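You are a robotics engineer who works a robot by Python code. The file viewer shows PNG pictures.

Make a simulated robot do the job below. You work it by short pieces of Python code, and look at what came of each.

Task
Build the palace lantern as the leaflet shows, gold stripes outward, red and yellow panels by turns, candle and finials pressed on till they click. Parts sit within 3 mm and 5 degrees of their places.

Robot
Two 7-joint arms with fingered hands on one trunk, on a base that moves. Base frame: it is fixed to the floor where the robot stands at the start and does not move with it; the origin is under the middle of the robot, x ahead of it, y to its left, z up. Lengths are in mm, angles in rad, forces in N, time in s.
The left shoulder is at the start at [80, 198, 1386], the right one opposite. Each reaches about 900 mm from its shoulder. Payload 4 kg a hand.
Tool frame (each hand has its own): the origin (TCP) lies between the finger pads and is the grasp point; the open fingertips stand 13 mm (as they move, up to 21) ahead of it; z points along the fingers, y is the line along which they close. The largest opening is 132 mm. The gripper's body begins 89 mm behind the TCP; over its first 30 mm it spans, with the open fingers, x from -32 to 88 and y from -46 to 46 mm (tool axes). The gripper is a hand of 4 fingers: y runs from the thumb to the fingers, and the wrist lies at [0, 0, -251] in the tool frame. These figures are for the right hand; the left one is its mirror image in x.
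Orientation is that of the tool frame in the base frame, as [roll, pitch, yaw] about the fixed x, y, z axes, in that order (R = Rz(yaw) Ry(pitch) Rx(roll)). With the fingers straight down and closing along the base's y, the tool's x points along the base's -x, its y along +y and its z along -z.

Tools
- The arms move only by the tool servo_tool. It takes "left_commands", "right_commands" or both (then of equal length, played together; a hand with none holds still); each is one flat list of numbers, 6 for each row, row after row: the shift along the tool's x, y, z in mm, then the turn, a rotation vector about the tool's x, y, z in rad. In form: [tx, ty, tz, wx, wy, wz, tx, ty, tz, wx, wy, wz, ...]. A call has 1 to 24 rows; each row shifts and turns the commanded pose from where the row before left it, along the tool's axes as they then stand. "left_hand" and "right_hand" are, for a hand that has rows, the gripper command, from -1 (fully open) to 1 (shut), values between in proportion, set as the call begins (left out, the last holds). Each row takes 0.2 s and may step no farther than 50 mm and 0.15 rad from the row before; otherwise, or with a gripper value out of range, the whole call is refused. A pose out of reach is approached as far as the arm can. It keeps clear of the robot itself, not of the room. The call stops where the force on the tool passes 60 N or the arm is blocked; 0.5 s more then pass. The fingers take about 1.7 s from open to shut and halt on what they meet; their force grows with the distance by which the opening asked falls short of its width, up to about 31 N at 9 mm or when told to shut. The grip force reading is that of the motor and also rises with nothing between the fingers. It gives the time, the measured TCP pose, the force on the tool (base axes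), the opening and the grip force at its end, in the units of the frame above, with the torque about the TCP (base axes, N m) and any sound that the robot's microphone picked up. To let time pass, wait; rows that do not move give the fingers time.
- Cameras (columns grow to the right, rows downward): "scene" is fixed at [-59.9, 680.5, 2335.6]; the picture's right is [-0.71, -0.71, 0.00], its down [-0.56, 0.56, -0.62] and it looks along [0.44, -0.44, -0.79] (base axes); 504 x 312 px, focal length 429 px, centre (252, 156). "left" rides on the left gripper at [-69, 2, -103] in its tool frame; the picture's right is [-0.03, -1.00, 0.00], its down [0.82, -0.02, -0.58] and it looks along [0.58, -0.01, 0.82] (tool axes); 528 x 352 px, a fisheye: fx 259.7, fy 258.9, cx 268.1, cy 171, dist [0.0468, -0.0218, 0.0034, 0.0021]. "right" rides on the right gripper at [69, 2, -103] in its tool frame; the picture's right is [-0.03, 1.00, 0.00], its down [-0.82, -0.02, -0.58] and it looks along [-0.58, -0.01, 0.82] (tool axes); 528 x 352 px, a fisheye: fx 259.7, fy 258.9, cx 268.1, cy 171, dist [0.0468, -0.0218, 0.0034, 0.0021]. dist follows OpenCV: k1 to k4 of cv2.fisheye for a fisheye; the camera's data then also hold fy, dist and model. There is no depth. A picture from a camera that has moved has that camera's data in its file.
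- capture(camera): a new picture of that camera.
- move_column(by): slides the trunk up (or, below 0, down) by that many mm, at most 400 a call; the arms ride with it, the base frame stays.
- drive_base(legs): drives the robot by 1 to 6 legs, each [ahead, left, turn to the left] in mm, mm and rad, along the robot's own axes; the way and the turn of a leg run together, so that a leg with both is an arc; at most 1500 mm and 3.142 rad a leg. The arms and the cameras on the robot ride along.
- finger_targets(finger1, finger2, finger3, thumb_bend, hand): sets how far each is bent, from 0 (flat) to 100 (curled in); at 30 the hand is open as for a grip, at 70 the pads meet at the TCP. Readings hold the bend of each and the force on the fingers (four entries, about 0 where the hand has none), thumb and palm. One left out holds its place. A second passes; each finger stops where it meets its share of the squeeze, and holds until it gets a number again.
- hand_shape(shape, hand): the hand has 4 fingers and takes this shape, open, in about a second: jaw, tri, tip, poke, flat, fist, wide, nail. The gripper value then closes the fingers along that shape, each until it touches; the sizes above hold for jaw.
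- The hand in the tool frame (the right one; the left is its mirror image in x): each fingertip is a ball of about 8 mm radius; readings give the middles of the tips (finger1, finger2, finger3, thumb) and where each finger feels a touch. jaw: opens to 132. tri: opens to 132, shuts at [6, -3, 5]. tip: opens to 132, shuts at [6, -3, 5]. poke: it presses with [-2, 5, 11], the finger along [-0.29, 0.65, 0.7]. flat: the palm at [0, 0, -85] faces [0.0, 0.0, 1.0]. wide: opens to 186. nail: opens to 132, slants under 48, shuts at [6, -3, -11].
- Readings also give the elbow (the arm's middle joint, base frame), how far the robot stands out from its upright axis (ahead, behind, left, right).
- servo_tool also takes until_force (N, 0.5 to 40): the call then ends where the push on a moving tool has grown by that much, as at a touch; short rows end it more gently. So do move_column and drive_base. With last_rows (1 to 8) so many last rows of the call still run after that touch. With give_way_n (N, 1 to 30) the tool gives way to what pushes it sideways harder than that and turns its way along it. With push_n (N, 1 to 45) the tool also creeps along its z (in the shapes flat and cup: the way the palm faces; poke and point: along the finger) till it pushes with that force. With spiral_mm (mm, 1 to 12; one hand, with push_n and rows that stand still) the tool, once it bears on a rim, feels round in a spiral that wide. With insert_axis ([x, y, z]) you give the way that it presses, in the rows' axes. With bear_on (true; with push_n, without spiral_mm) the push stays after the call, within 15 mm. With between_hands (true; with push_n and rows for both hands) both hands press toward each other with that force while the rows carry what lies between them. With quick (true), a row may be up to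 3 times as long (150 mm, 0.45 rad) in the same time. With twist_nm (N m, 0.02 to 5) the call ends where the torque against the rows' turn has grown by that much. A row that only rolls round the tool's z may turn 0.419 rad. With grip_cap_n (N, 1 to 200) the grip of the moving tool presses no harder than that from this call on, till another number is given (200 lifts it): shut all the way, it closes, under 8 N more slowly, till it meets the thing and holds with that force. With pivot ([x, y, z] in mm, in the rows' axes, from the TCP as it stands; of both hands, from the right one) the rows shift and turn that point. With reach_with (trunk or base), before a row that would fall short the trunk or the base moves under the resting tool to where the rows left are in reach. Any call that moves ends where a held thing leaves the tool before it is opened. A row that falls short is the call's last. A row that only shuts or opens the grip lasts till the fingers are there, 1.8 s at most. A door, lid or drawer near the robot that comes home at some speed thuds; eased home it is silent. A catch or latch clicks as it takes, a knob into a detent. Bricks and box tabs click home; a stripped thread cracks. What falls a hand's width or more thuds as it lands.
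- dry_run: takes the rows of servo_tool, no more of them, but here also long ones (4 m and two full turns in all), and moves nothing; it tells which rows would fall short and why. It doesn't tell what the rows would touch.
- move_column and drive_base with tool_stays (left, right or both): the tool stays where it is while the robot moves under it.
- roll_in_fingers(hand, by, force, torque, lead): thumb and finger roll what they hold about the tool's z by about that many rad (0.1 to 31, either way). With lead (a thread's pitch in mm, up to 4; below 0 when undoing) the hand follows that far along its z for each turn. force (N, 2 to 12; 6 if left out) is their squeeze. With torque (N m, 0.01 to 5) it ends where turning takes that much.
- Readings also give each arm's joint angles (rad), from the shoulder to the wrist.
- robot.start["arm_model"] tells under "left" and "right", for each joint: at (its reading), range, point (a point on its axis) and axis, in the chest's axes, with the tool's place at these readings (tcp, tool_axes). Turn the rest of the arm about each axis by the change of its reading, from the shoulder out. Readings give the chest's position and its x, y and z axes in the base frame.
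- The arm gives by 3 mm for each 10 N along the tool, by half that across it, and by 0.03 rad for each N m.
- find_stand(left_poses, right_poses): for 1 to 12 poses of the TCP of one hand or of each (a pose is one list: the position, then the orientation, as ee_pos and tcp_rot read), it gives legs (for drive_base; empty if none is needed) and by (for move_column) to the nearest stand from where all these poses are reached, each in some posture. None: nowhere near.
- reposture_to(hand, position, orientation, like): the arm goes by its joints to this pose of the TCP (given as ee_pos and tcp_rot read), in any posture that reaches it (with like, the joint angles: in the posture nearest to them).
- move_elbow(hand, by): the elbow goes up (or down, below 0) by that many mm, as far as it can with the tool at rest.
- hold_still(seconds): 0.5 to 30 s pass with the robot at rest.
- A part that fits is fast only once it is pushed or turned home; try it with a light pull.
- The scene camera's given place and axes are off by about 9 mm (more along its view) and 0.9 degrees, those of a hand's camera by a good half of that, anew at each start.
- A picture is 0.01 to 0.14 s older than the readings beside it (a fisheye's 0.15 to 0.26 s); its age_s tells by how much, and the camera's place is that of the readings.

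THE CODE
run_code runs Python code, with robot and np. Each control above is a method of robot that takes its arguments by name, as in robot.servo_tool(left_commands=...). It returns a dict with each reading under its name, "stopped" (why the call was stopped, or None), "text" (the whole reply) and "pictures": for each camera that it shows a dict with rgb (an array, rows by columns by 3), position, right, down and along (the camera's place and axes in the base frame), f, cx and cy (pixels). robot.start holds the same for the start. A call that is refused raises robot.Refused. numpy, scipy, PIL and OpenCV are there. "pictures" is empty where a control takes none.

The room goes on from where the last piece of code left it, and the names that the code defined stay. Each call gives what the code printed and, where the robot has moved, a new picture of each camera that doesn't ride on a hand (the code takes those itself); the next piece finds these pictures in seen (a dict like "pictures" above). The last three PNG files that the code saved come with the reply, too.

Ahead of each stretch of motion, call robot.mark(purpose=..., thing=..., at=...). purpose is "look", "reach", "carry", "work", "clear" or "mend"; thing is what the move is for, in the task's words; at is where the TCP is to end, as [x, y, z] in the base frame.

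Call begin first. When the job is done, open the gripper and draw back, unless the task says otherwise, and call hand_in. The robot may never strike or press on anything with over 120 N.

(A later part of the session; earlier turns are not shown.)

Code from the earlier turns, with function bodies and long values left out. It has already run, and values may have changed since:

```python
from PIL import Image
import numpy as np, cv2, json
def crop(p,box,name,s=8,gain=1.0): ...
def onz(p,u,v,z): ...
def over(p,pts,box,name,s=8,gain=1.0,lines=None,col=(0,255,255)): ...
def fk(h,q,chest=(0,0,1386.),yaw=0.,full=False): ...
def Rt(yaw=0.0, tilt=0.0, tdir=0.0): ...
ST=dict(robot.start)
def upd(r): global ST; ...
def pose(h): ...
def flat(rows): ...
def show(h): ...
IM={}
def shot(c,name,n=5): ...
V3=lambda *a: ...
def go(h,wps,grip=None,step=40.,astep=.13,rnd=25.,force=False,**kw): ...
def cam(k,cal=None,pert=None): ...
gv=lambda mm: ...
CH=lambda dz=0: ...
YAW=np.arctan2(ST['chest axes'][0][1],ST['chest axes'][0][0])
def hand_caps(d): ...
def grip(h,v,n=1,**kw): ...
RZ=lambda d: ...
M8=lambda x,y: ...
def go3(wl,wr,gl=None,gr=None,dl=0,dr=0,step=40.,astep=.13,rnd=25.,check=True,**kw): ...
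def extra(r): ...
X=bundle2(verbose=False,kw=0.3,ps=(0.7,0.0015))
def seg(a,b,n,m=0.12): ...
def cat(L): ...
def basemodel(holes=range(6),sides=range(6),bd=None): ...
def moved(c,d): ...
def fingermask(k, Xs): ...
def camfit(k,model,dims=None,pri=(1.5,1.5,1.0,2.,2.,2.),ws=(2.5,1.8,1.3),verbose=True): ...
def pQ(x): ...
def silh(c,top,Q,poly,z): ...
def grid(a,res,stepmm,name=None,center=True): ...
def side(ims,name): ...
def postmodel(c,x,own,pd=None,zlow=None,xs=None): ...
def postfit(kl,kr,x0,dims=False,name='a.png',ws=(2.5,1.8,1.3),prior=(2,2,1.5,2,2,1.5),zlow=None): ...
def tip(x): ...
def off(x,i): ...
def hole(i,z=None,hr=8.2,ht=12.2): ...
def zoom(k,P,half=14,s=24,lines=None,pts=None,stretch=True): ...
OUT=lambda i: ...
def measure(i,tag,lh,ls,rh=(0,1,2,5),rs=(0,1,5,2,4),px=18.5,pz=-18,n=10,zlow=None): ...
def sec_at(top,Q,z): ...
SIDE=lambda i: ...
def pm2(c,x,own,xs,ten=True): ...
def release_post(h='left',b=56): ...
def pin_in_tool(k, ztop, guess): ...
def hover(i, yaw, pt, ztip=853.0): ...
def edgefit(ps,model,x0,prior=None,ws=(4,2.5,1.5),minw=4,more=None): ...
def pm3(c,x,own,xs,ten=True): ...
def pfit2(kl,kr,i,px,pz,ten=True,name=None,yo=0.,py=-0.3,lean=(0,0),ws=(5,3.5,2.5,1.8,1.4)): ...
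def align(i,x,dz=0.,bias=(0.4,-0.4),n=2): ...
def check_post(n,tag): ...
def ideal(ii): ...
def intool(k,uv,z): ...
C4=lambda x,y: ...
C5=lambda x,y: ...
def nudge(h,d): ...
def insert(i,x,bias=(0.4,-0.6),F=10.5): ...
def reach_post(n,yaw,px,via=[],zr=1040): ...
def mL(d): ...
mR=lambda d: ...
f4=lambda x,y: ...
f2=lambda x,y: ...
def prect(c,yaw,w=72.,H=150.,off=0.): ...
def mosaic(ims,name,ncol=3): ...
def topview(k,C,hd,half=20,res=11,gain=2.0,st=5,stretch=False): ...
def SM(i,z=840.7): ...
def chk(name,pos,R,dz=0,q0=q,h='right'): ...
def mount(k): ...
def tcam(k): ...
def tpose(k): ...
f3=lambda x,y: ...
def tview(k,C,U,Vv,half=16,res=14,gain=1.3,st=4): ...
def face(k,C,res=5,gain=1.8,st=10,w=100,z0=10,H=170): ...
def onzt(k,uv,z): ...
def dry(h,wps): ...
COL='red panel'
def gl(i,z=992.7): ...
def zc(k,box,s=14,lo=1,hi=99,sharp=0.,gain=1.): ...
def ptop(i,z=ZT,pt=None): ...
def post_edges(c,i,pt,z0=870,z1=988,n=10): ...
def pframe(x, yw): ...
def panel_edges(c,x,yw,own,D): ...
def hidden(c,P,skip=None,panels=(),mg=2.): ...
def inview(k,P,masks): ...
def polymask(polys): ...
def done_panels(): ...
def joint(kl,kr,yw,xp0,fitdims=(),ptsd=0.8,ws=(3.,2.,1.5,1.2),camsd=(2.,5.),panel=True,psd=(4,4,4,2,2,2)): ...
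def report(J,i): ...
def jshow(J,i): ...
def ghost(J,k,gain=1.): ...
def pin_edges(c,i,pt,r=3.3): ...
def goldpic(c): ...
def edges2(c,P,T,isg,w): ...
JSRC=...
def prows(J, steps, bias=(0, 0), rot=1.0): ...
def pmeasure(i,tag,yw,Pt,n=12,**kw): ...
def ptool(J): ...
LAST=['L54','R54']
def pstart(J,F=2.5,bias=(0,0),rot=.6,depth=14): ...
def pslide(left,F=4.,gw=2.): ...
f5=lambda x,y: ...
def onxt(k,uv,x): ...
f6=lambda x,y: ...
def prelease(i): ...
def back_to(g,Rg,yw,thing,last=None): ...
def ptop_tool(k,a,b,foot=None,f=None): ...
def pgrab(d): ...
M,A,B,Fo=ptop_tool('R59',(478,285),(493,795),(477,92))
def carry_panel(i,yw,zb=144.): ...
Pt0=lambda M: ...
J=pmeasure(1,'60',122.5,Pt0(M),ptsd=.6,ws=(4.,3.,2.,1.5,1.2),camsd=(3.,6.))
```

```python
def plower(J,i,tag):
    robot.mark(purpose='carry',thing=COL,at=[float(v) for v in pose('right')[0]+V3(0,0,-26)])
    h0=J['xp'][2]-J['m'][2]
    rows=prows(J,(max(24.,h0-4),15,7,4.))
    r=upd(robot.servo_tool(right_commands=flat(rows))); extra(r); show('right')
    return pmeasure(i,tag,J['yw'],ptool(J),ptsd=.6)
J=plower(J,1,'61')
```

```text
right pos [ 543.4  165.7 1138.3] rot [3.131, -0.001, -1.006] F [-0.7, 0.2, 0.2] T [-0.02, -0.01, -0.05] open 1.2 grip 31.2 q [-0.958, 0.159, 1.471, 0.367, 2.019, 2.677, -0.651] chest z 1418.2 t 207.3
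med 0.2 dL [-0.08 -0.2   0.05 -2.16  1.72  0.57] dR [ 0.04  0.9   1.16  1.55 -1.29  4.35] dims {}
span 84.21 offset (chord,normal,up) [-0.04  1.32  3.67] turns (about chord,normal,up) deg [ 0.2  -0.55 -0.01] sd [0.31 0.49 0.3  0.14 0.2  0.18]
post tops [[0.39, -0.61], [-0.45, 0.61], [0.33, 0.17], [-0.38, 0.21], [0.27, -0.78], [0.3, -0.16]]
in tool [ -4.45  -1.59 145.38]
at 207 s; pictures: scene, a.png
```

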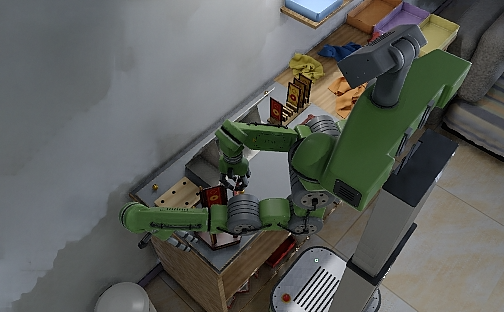

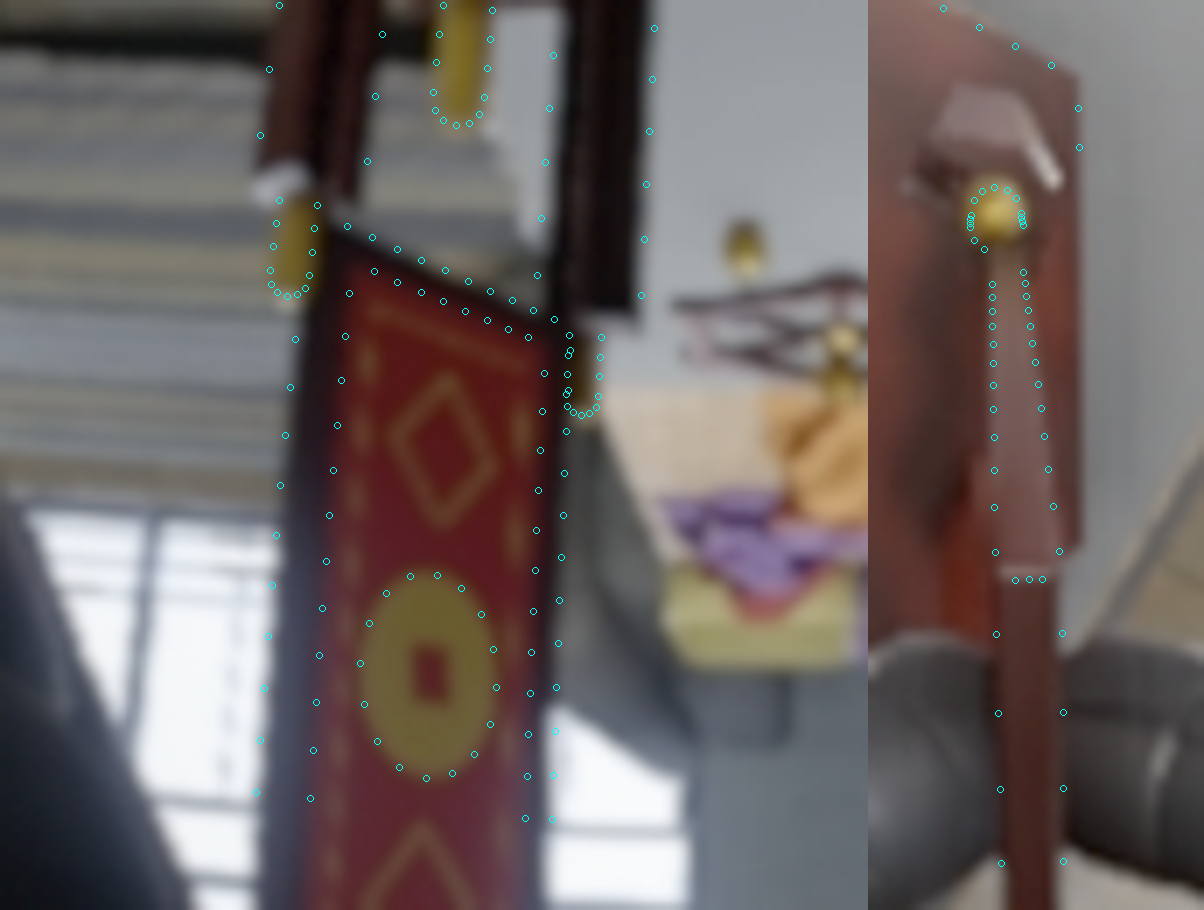

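```python
def nearpin(k,uv0,zt,rad=5.5):
    a=IM[k]['rgb'].astype(float); g=a[...,1]-a[...,2]; vv,uu=np.mgrid[:352,:528]; c=np.array(uv0,float)
    for _ in range(5):
        m=np.hypot(uu-c[0],vv-c[1])<rad; lo,hi=np.percentile(g[m],10),np.percentile(g[m],90); w=np.clip((g-lo)/(hi-lo)-.3,0,.4)*m; c=np.array([(w*uu).sum(),(w*vv).sum()])/w.sum()
    return c,onzt(k,c,zt)
for k,uv,up,zb in(('R54',(266.4,29.8),29.5,139.4),('R55',(270.8,39),3.6,139.4),('R60',(268.3,28),30.6,145.),('R61',(265.8,39.6),3.67,145.)):
    print(k,nearpin(k,uv,zb+up-11))
def gz(k,box,s=16):
    a=IM[k]['rgb'].astype(float); g=np.clip((a[...,1]-a[...,2])*3,0,255).astype(np.uint8)[box[1]:box[3],box[0]:box[2]]
    return Image.fromarray(g).convert('RGB').resize(((box[2]-box[0])*s,(box[3]-box[1])*s),Image.BICUBIC)
mosaic([zc('R60',(254,16,284,56),12,sharp=.5),gz('R60',(254,16,284,56),12),zc('R61',(254,22,284,62),12,sharp=.5),gz('R61',(254,22,284,62),12),zc('R55',(254,22,284,62),12,sharp=.5),gz('R55',(254,22,284,62),12)],'a.png',4)
```

```text
R54 (array([266.2 ,  30.07]), array([ 46.2 ,  -2.15, 157.9 ]))
R55 (array([271.01,  39.15]), array([ 40.02,   2.1 , 132.  ]))
R60 (array([268.22,  27.76]), array([ 47.97,  -0.17, 164.6 ]))
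R61 (array([265.69,  39.66]), array([ 39.01,  -2.64, 137.67]))
at 207 s; pictures: a.png
```

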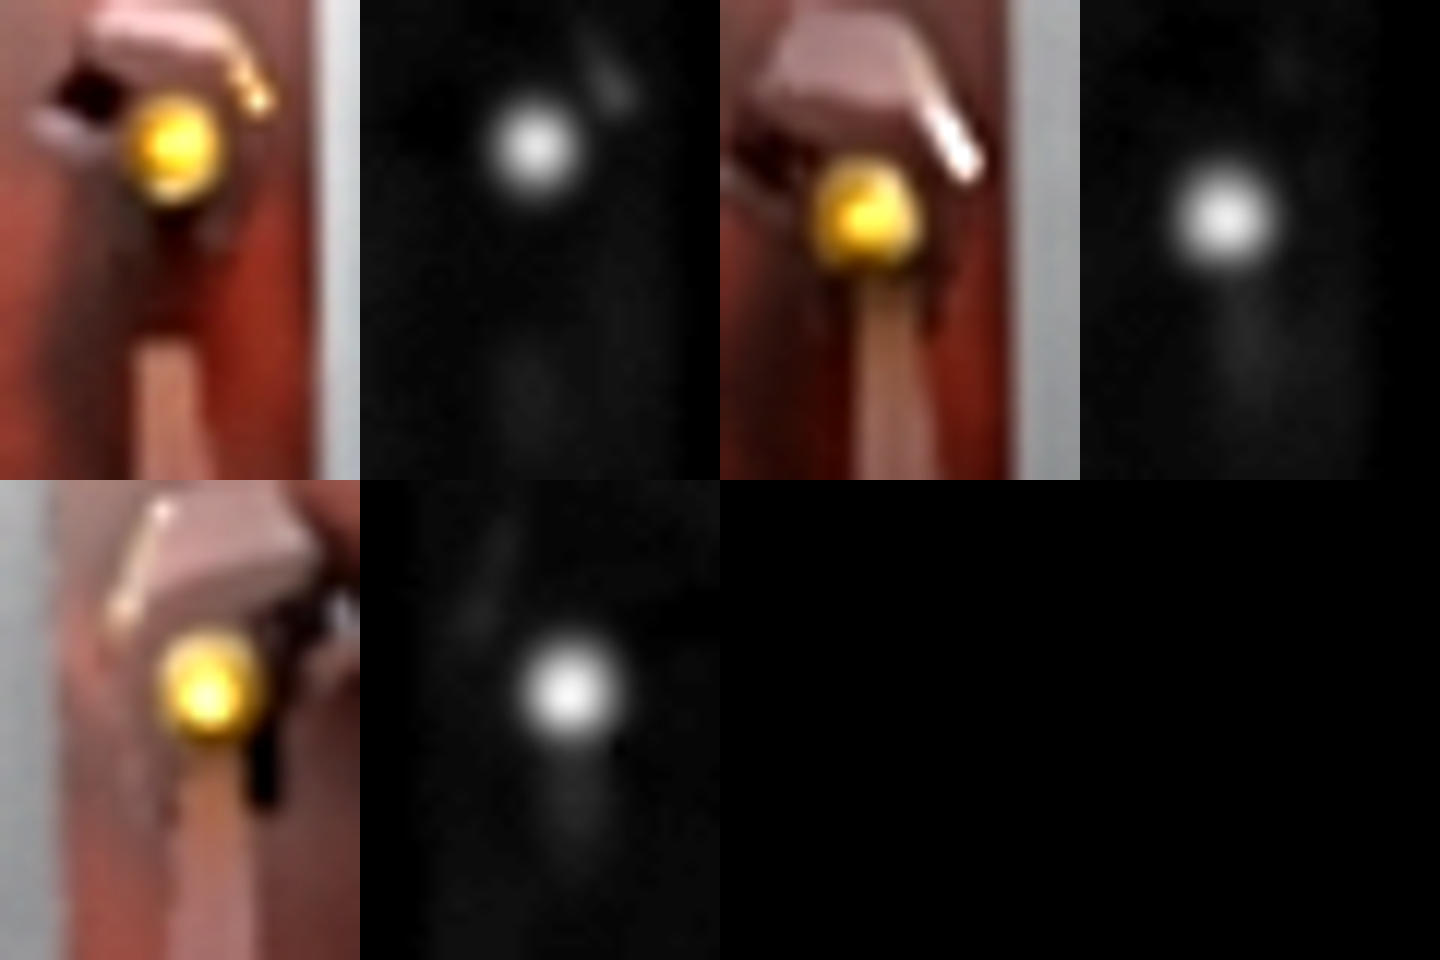

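```python
print(onzt('R60',(267.25,44.1),145.))
def pinsert(J,i,tag,bias=(0,0),rot=.5):
    robot.mark(purpose='work',thing=COL,at=[float(v) for v in SM(i,984)])
    h0=J['xp'][2]-J['m'][2]; z0=pose('right')[0][2]
    r=pstart(J,bias=bias,rot=rot); d=h0+pose('right')[0][2]-z0
    if r['stopped'] is None: r=pslide(152+d)
    shot('left','L'+tag,6); shot('right','R'+tag,6)
    side([crop(IM['L'+tag],(170,30,390,300),None,3,1.5),crop(IM['R'+tag],(170,0,370,270),None,3,1.5)],'a.png'); return r
r=pinsert(J,1,'62',bias=(0.3,0))
```

```text
[ 33.87  -1.39 145.  ]
right pos [ 546.   166.9 1121. ] rot [3.128, -0.002, -1.007] F [-0.4, 0.5, -0.2] T [-0.03, -0.02, -0.02] open 1.2 grip 31.1 q [-0.958, 0.15, 1.422, 0.391, 2.082, 2.601, -0.586] chest z 1419.1 t 209.6
foot now at -13.6 None
STOPPED: stopped in row 15 (right hand): the force on the tool changed by as much as was asked; the commanded pose now lies on the row's line, as far along as the tool got
{'stopped in row 15 (right hand)': "the force on the tool changed by as much as was asked; the commanded pose now lies on the row's line, as far along as the tool got"} []
right pos [547.3 168.3 986. ] rot [3.126, -0.002, -1.007] F [-0.3, -0.4, 1.1] T [-0.03, -0.02, 0.05] open 1.3 grip 31.3 q [-0.956, 0.101, 1.019, 0.651, 2.349, 2.234, -0.323] chest z 1419.0 t 216.2
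to go 3.4 stopped in row 15 (right hand): the force on the tool changed by as much as was asked; the commanded pose now lies on the row's line, as far along as the tool got [   1.3    1.4 -135. ]
Traceback (most recent call last):
  File "code148", line 9, in <module>
    r=pinsert(J,1,'62',bias=(0.3,0))
  File "code148", line 8, in pinsert
    side([crop(IM['L'+tag],(170,30,390,300),None,3,1.5),crop(IM['R'+tag],(170,0,370,270),None,3,1.5)],'a.png'); return r
          ~~~~^^^^^^^^^^^^^^^^^^^^^^^^^^^^^^^^^^^^^^^^^
  File "code2", line 8, in crop
    im=Image.fromarray(a).crop(box); im=im.resize((im.width*s,im.height*s),Image.BICUBIC); im.save(name)
                                                                                           ~~~~~~~^^^^^^
ValueError: unknown file extension:
at 216 s; pictures: scene
```

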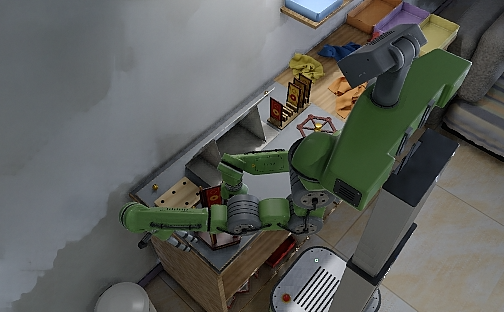

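```python
def both(tag): side([over(cam('L'+tag),None,(170,30,390,300),None,3,1.5),over(cam('R'+tag),None,(170,0,370,270),None,3,1.5)],'a.png')
def pinsert(J,i,tag,bias=(0,0),rot=.5):
    robot.mark(purpose='work',thing=COL,at=[float(v) for v in SM(i,984)])
    h0=J['xp'][2]-J['m'][2]; z0=pose('right')[0][2]
    r=pstart(J,bias=bias,rot=rot); d=h0+pose('right')[0][2]-z0
    if r['stopped'] is None: r=pslide(152+d)
    shot('left','L'+tag,6); shot('right','R'+tag,6); both(tag); return r
both('62')
M0,A0,B0,F0=ptop_tool('R58',(752,166),(706,622),(620,60)); t,R=tpose('R59'); print(t,t+R@onzt('R59',f5(892,290),-3.9))
# hand outline from the scene/left pictures
crop(IM['L62'],(100,150,330,330),'b.png',5,1.5)
crop(IM['L57'],(220,150,450,330),'c.png',5,1.5)
```

```text
top middle [ 5.01 35.25 27.18] yaw -0.09 world [ 811.3  -340.91  974.11]
 foot [ 39.9   37.22 176.18] lean mm -2.022564376083224
[ 813.93 -376.93  969.75] [ 776.9  -335.15  973.51]
at 216 s; pictures: a.png, b.png, c.png
```

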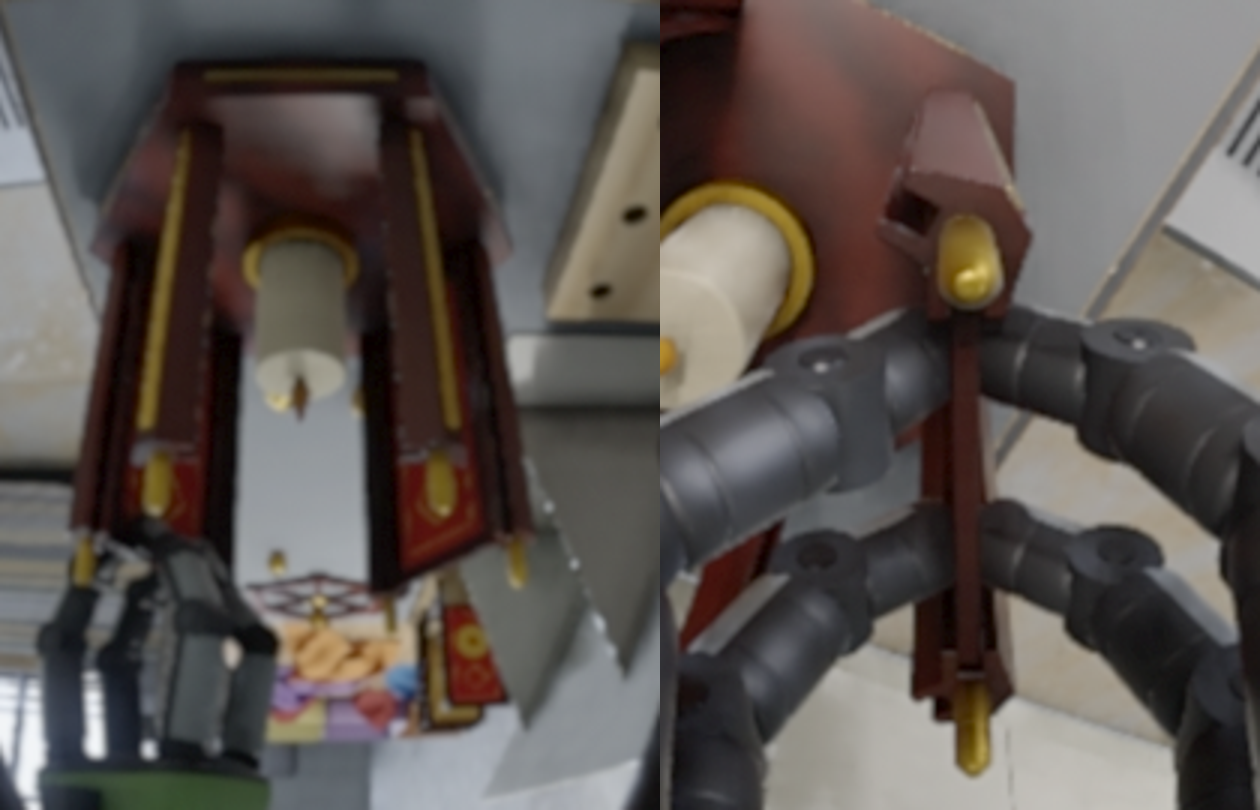

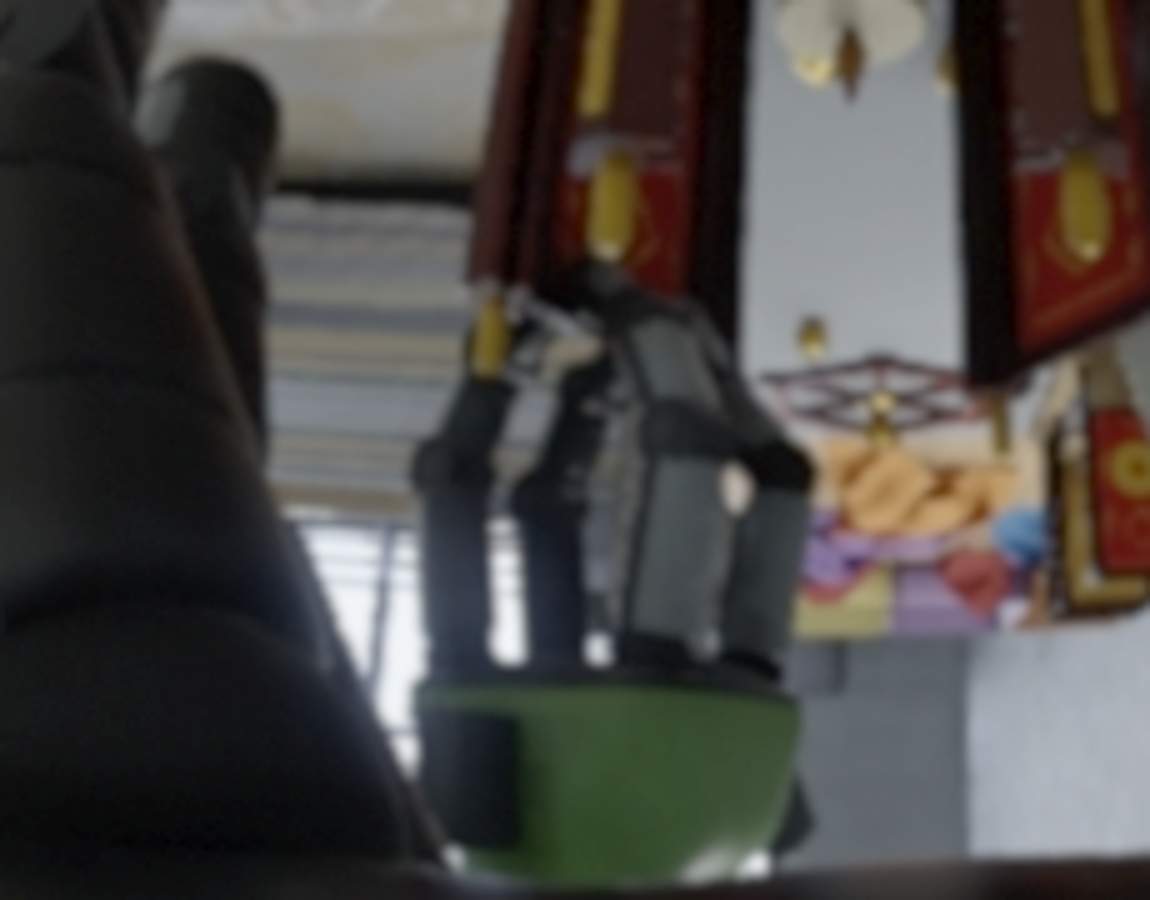

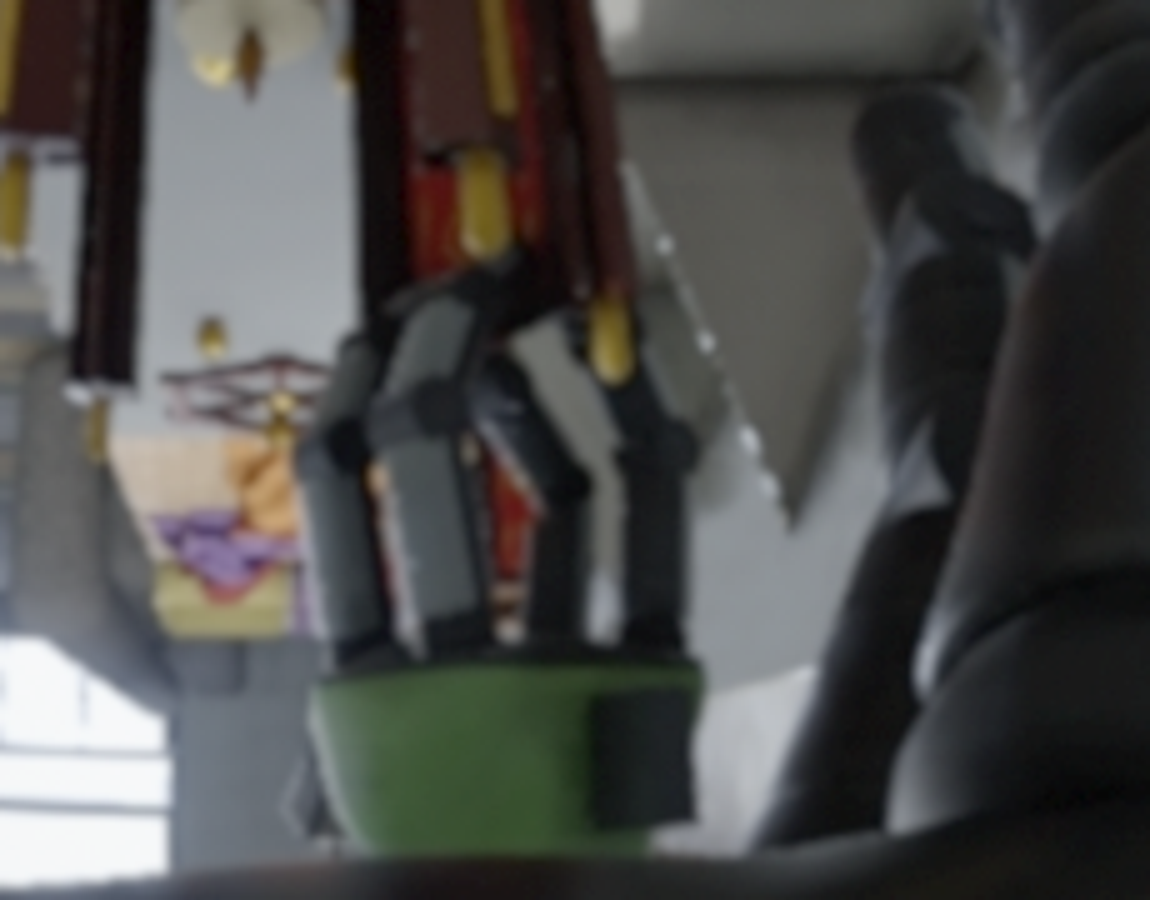

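```python
TH=23.
Rg=Rt(2.7,TH,2.7); G0=V3(811.5,-337.5,973.5-8-18*np.sin(np.radians(TH)))-5*Rg[:,2]; H0=G0-45*Rg[:,2]; print(G0,H0)
t,R=pose('right')
wb=[(V3(t[0],t[1],1048),R),(V3(650,30,1052),Rt(85,5,60)),(V3(690,-200,1045),Rt(30,16,20)),(V3(712,-341,1030),Rg),(H0,Rg)]
print(dry('right',wb+[(G0,Rg)]))
R3=Rt(2.5,TH,2.5)
wc=[(G0+V3(-30,-1.5,50),Rg),(V3(715,-342,1040),Rg),(V3(700,-200,1050),Rg),(V3(685,-20,1097),Rg),(V3(660,65,1165),Rg),(SM(3,1160)+V3(-42,-18,0),R3),(SM(3,1135),R3),(SM(3,978),R3)]
print(dry('right',wb+[(G0,Rg)]+wc))
# clearance of the hand to the leaflet's edge
def leaf_clear(t,R):
    E=np.linspace(X['cardTR']+V3(-2,0,1),V3(952,-302,810),120); E=np.concatenate([E+V3(-.05*d,d,0) for d in range(0,60,3)]); q=(E-t)@R
    box=np.linalg.norm(np.maximum(np.abs(q-V3(0,0,-119))-V3(32,46,30),0),axis=1).min()
    def dseg(a,b): s=np.clip((q-a)@(b-a)/((b-a)@(b-a)),0,1); return np.linalg.norm(q-a-s[:,None]*(b-a),axis=1).min()
    return round(box,1),round(min(dseg(a,b)-r_ for a,b,r_ in hand_caps(18)),1)
print(leaf_clear(G0,Rg),leaf_clear(H0,Rg),leaf_clear(G0+V3(-15,0,25),Rg),leaf_clear(G0+V3(-30,0,50),Rg))
```

```text
[ 809.55 -337.59  963.07] [ 791.99 -338.42 1004.49]
every row is in reach
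right hand would fall short: row 12, 13, 14 (row 12: the arm would meet the other arm; short by 22.0 mm and 0.0 rad; the last pose is in reach with the trunk moved by -100.0 mm; with reach_with the robot looks for a place from which the rows are in reach)
(np.float64(7.5), np.float64(12.1)) (np.float64(27.8), np.float64(10.5)) (np.float64(15.7), np.float64(14.6)) (np.float64(42.4), np.float64(18.6))
at 216 s; pictures: scene
```

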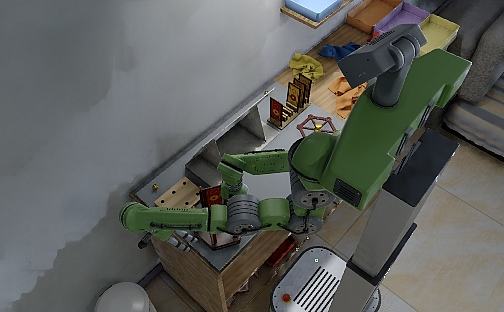

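```python
print(ST['left_elbow'],ST['left_joint angles'])
for w in([(SM(3,1160),R3)],[(SM(3,1160),R3),(SM(3,1135),R3),(SM(3,1060),R3),(SM(3,978),R3)],[(SM(3,1160)+V3(-20,-30,0),R3),(SM(3,1135),R3)]):
    print(dry('right',wb+[(G0,Rg)]+wc[:5]+w))
ql=np.array(ST['left_joint angles'])
print(fk('left',ql,CH(),YAW,True)[2].round())
for z in(1160,1060,978):
    qq=chk('s3',SM(3,z),R3,0,np.array(ST['right_joint angles'])); print(fk('right',qq,CH(),YAW,True)[2][[3,5]].round())
for p,Rr in((V3(603,388,1035),Rt(90,40,-90)),(V3(560,392,1030),Rt(103,32,-77)),(V3(540,392,1025),Rt(110,30,-70))):
    qq=chk('obs',p,Rr,0,ql,'left'); print(fk('left',qq,CH(),YAW,True)[2][[3,5]].round())
```

```text
[392.3, 270.3, 1252.4] [0.737, 0.044, 1.326, 0.353, 2.302, 2.724, -1.885]
every row is in reach
right hand would fall short: row 15 (row 15: the arm would meet the other arm; short by 79.0 mm and 0.0 rad; the last pose is in reach with the trunk moved by -100.0 mm; with reach_with the robot looks for a place from which the rows are in reach)
every row is in reach
[[ 265.  144. 1519.]
 [ 265.  144. 1419.]
 [ 270.  149. 1251.]
 [ 388.  275. 1253.]
 [ 457.  349. 1233.]
 [ 598.  499. 1264.]
 [ 598.  469. 1201.]]
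s3 [ 600.  283. 1160.] err 0.0 q [-1.12  0.72  0.55  0.81  1.85  2.4   1.66] margin 0.46 elbow [ 399.   12. 1277.]
[[ 399.   12. 1277.]
 [ 502.  278. 1391.]]
s3 [ 600.  283. 1060.] err 0.0 q [-1.12  0.61  0.51  0.73  2.08  2.06  1.96] margin 0.7 elbow [ 392.   -4. 1241.]
[[ 392.   -4. 1241.]
 [ 502.  278. 1291.]]
s3 [600. 283. 978.] err 0.0 q [-1.12  0.63  0.37  0.65  2.22  1.79  2.17] margin 0.61 elbow [ 391.   -8. 1223.]
[[ 391.   -8. 1223.]
 [ 502.  278. 1209.]]
obs [ 603.  388. 1035.] err 0.0 q [ 0.8   0.32  1.13  0.08  2.36  2.83 -2.03] margin 0.03 elbow [ 409.  316. 1275.]
[[ 409.  316. 1275.]
 [ 603.  550. 1228.]]
obs [ 560.  392. 1030.] err 0.0 q [ 0.88 -0.1   1.41  0.39  2.37  2.79 -1.82] margin 0.07 elbow [ 354.  270. 1243.]
[[ 354.  270. 1243.]
 [ 530.  522. 1243.]]
obs [ 540.  392. 1025.] err 0.0 q [ 0.93 -0.26  1.48  0.51  2.43  2.72 -1.68] margin 0.14 elbow [ 333.  251. 1232.]
[[ 333.  251. 1232.]
 [ 497.  510. 1243.]]
at 216 s; pictures: scene
```

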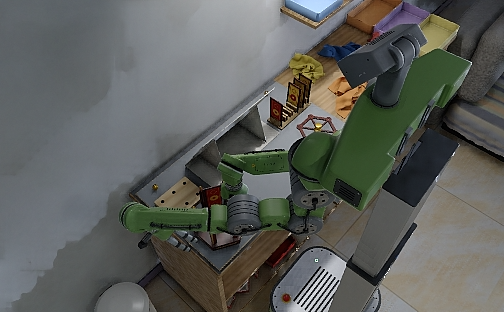

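```python
prelease(1)
OBS2=(V3(548,402,1028),Rt(108,30,-72))
t,R=pose('right'); wb[0]=(V3(t[0],t[1],1048),R)
robot.mark(purpose='reach',thing='red panel',at=[float(v) for v in G0])
go3([OBS2],wb,gr=gv(14),step=44,astep=.13,rnd=22)
shot('left','L63',8); shot('right','R63',6)
print(dry('right',[(G0,Rg)]+wc))
over(cam('L63'),None,(100,20,430,330),'a.png',3,1.5,ideal(range(6))); crop(IM['R63'],(150,0,450,300),'b.png',4,1.5)
```

```text
{'left_mean force': [0.12, -0.15, 0.05], 'right_mean force': [-0.19, -0.01, 0.49]} []
right pos [547.1 168.1 985.9] rot [3.128, -0.002, -1.007] F [1.2, -0.6, 0.1] T [-0.02, 0.01, -0.03] open 12.8 grip 0.1 q [-0.956, 0.099, 1.021, 0.654, 2.349, 2.232, -0.323] chest z 1419.1 t 217.7
 tips [[18.8, 13.6, 5.4], [-17.9, 13.7, 5.0], [-17.9, -13.8, 5.3], [18.6, -13.7, 5.1]] [0.1, 0.0, 0.0, 0.0, 0.0, 0.0] {}
left pos [ 548.9  401.9 1028.9] rot [3.138, -0.521, -1.254] F [-0.2, -0.1, -0.7] T [0.0, 0.0, 0.01] open 132.1 grip 0.1 q [0.922, -0.168, 1.456, 0.431, 2.396, 2.742, -1.738] chest z 1416.4 t 223.2
 err [ 0.9 -0.1  0.9] [0.09 0.22 0.05]
right pos [ 790.6 -337.4 1001.7] rot [3.141, 0.4, -3.095] F [0.9, 0.4, -1.0] T [0.0, -0.03, -0.02] open 14.6 grip 0.0 q [0.305, -0.141, 0.819, 1.319, 2.608, 1.962, 0.682] chest z 1416.4 t 223.2
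 err [-1.39  1.02 -2.79] [ 0.03  0.08 -0.02]
every row is in reach
at 223 s; pictures: scene, a.png, b.png
```

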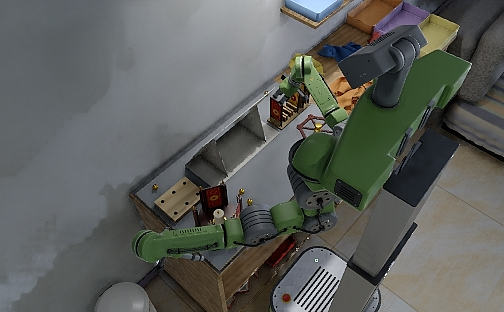

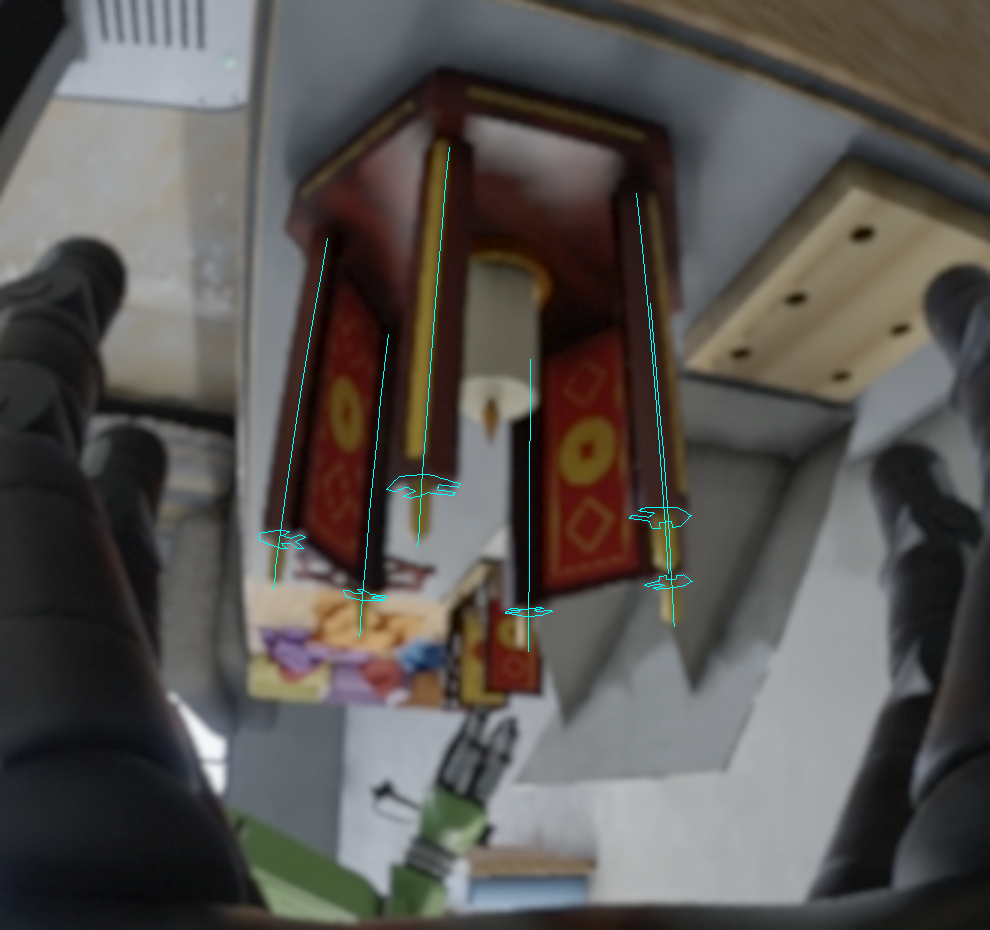

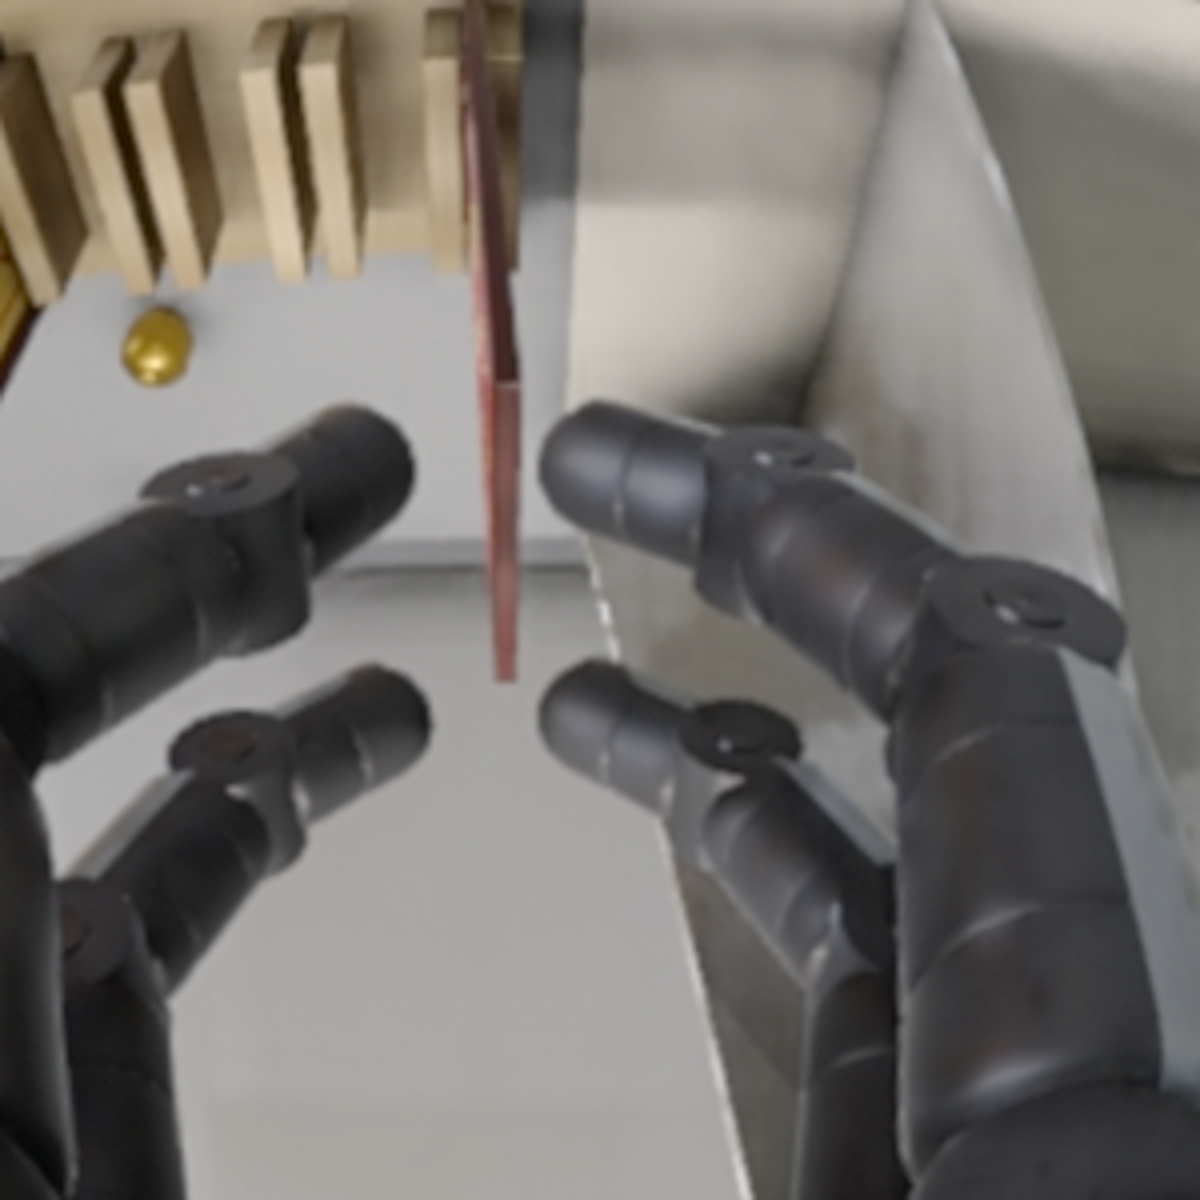

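```python
f7=lambda x,y:(150+x/4-.5,y/4-.5)
c=cam('R63'); t,R=tpose('R63'); print(t)
A,B=onz(c,*f7(509,384),970),onz(c,*f7(507,682),970); z=c['position'][2]-(c['position'][2]-970)*72.5/np.linalg.norm(A-B); A,B=onz(c,*f7(509,384),z),onz(c,*f7(507,682),z)
print(A,B,(A+B)/2,np.degrees(np.arctan2(*(B-A)[1::-1])))
print('slot',onz(c,*f7(476,57),851),onz(c,*f7(478,270),851),'finial',onz(c,*f7(157,347),822))
over(cam('L63'),[X['cardTR'],A,B,t]+[t+R@V3(x,y,z) for x in(-32,32) for y in(-46,46) for z in(-89,-119)],(215,215,315,320),'a.png',9,1.3)
over(c,None,(250,80,400,320),'b.png',4,1.3,[[X['cardTR'],V3(954,-302,810)]])
```

```text
[ 789.32 -337.12 1003.52]
[ 775.81 -334.07  973.95] [ 848.23 -330.57  973.95] [ 812.02 -332.32  973.95] 2.7702561035420747
slot [ 785.97 -336.75  851.  ] [ 845.75 -334.59  851.  ] finial [ 894.12 -433.66  822.  ]
at 223 s; pictures: a.png, b.png
```

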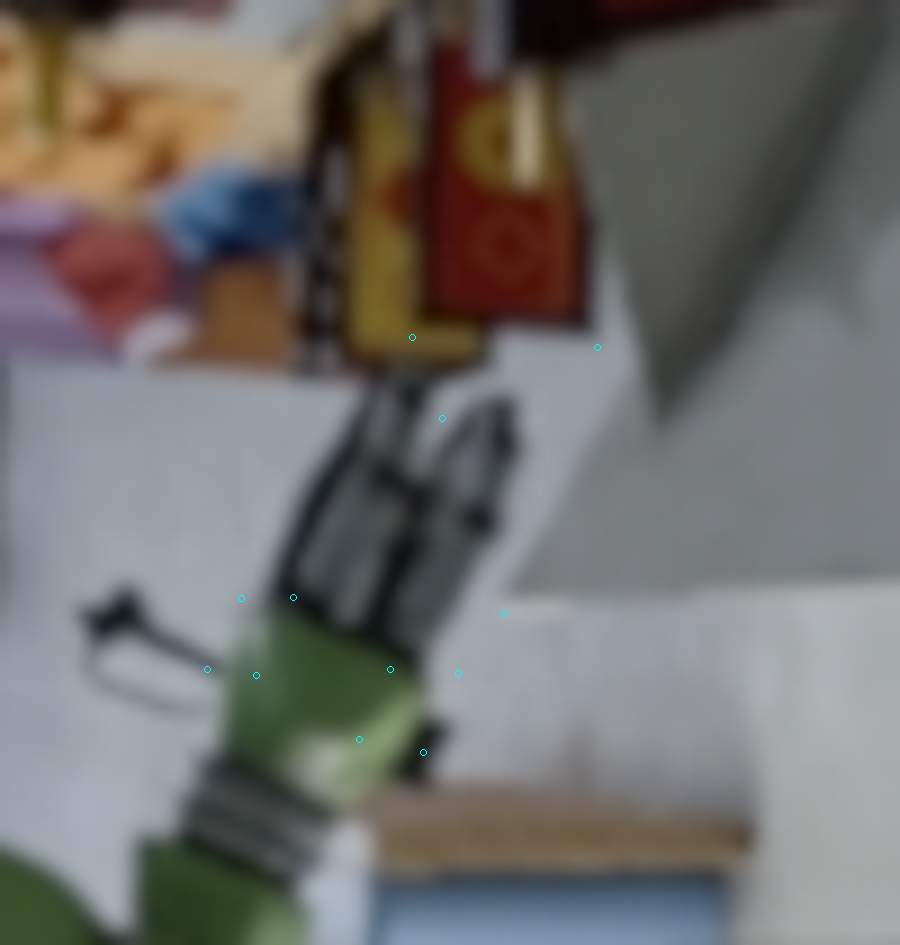

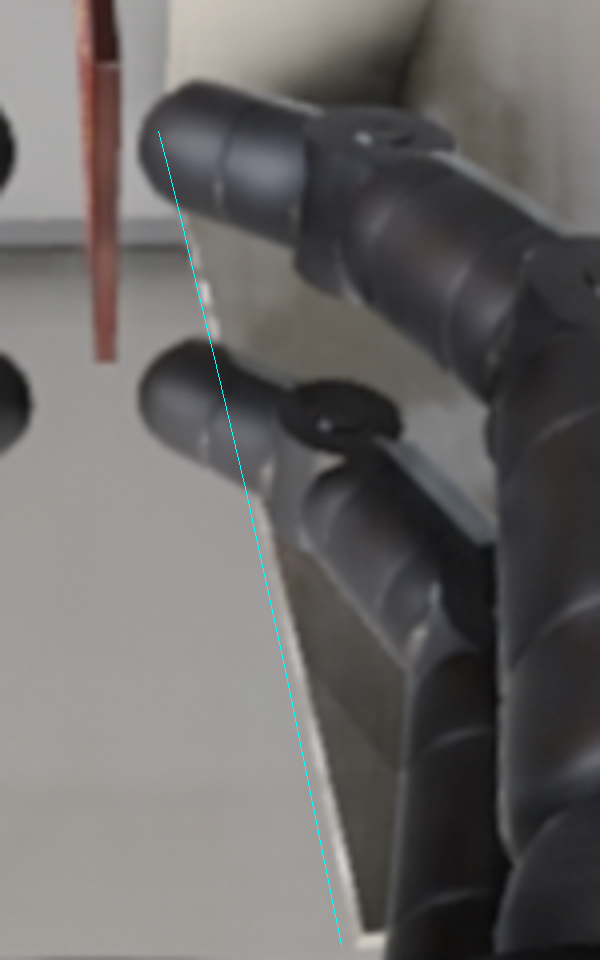

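```python
d=R.T@(V3(809.05,-335.6,963.6)-t); print(d,leaf_clear(V3(809.05,-335.6,963.6),R))
pgrab(d)
shot('right','R64',5); shot('left','L64',5)
crop(IM['R64'],(150,0,450,300),'a.png',3,1.5); crop(IM['L64'],(215,215,315,320),'b.png',8,1.3)
```

```text
[-2.62  0.54 44.48] (np.float64(7.7), np.float64(12.2))
right pos [ 812.5 -333.4  961.9] rot [3.139, 0.401, -3.094] F [0.3, -0.4, -0.1] T [0.0, -0.02, -0.02] open 14.6 grip 0.0 q [0.286, -0.052, 0.702, 1.232, 2.677, 1.803, 0.766] chest z 1415.1 t 224.4
[0.0, 0.1, 0.1, 0.0, 0.0, 0.0]
{'left_mean force': [-0.06, -0.23, 0.08], 'right_mean force': [0.05, 0.28, 0.27]} []
right pos [ 812.3 -333.7  961.9] rot [3.141, 0.402, -3.095] F [0.3, -1.0, 0.0] T [-0.04, -0.06, 0.08] open 0.0 grip 31.5 q [0.286, -0.052, 0.702, 1.234, 2.677, 1.803, 0.766] chest z 1415.0 t 225.5
 tips [[17.4, 6.8, 3.9], [-18.1, 7.2, 5.0], [-17.8, -6.5, 5.1], [18.7, -6.6, 4.8]] [14.7, 16.5, 14.5, 0.0, 17.1, 0.0] {'right_touch': [[18.0, 2.5, 4.4], [-18.0, 1.7, 5.9], [-17.9, -2.0, 5.6], [18.7, -1.5, 5.1]]}
at 226 s; pictures: scene, a.png, b.png
```

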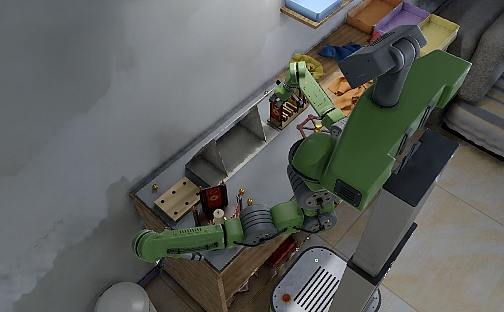

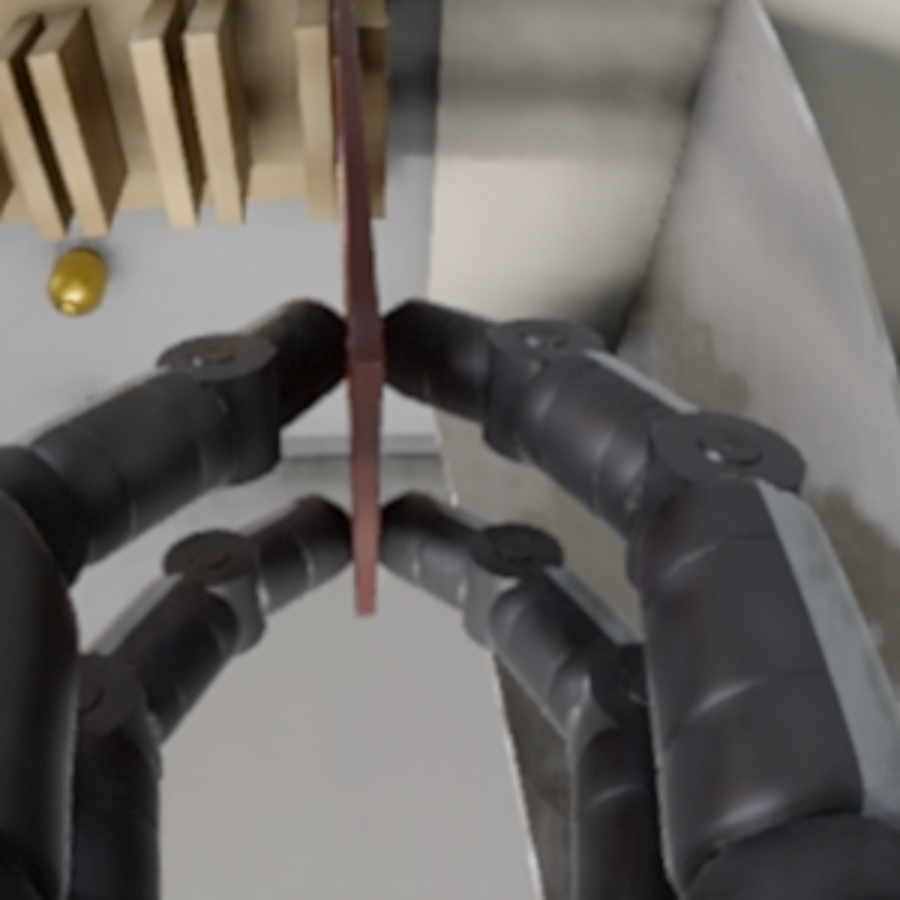

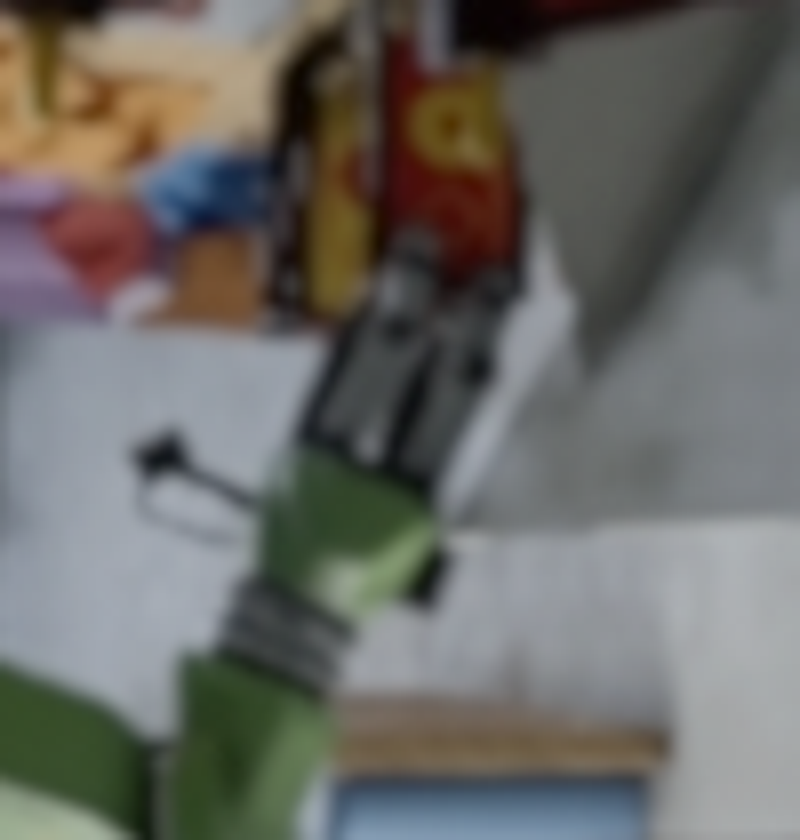

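```python
f8=lambda x,y:(150+x/3-.5,y/3-.5)
c=cam('R64'); t,R=tpose('R64')
A,B=onz(c,*f8(366,362),970),onz(c,*f8(366,615),970); z=c['position'][2]-(c['position'][2]-970)*72.5/np.linalg.norm(A-B); A,B=onz(c,*f8(366,362),z),onz(c,*f8(366,615),z)
print(t,(A+B)/2); Pin=(R.T@((A+B)/2-V3(0,0,149.2)-t),R.T@RZ(2.7)); print(Pin[0])
tp,Rp=pose('right')
hv=SM(3,1021)+V3(-46,-14,0)-R3@Pin[0]; print(hv)
w=[(tp+V3(-36,-1.7,50),Rp),(V3(715,-342,1040),Rp),(V3(700,-200,1050),Rp),(V3(682,-20,1097),Rp),(V3(655,65,hv[2]+6),R3),(V3(580,210,hv[2]+6),R3),(hv,R3)]
robot.mark(purpose='carry',thing='red panel',at=[float(v) for v in hv])
go('right',w,step=44,astep=.13,rnd=18)
JSRC=JSRC.replace("if n!='panel' and j==1: a&=~((np.abs(proj(c0[j],P)[:,0]-272)<8)&(proj(c0[j],P)[:,1]>42))","if panel and n!='panel' and j==1: a&=np.linalg.norm(proj(c0[j],P)[:,None]-proj(c0[j],pline(xp0,yw))[None],axis=2).min(1)>(4.5 if n=='pin' else 6.5)")
def pline(x,yw):
    O,Q=pframe(x,yw); return np.concatenate([np.linspace(O+Q@V3(-36,0,12),O+Q@V3(-36,0,149),90),np.linspace(O+Q@V3(-36,0,149),O+Q@V3(36,0,149),90)])
exec(JSRC)
shot('left','L65',12); shot('right','R65',12); t,R=tpose('R65'); O=t+R@Pin[0]
over(cam('L65'),None,(170,30,390,330),'b.png',3,1.5,ideal(range(6))+[prect(O+V3(0,0,149.2),2.5,72.5,149.2)]); over(cam('R65'),None,(60,0,430,240),'c.png',3,1.5,ideal(range(6))+[prect(O+V3(0,0,149.2),2.5,72.5,149.2)])
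```

```text
[ 811.1  -334.09  963.89] [ 812.17 -333.8   971.85]
[ 54.12   0.19 130.47]
[ 552.62  268.37 1162.24]
right pos [ 551.4  262.7 1160.3] rot [3.141, 0.402, -3.095] F [0.2, -0.1, -0.8] T [0.0, 0.0, 0.02] open 0.8 grip 30.8 q [-1.199, 0.541, 0.73, 0.883, 1.655, 2.609, 1.532] chest z 1415.7 t 230.0
 err [-1.22 -5.67 -1.94] [ 0.03 -0.03  0.18]
at 230 s; pictures: scene, b.png, c.png
```

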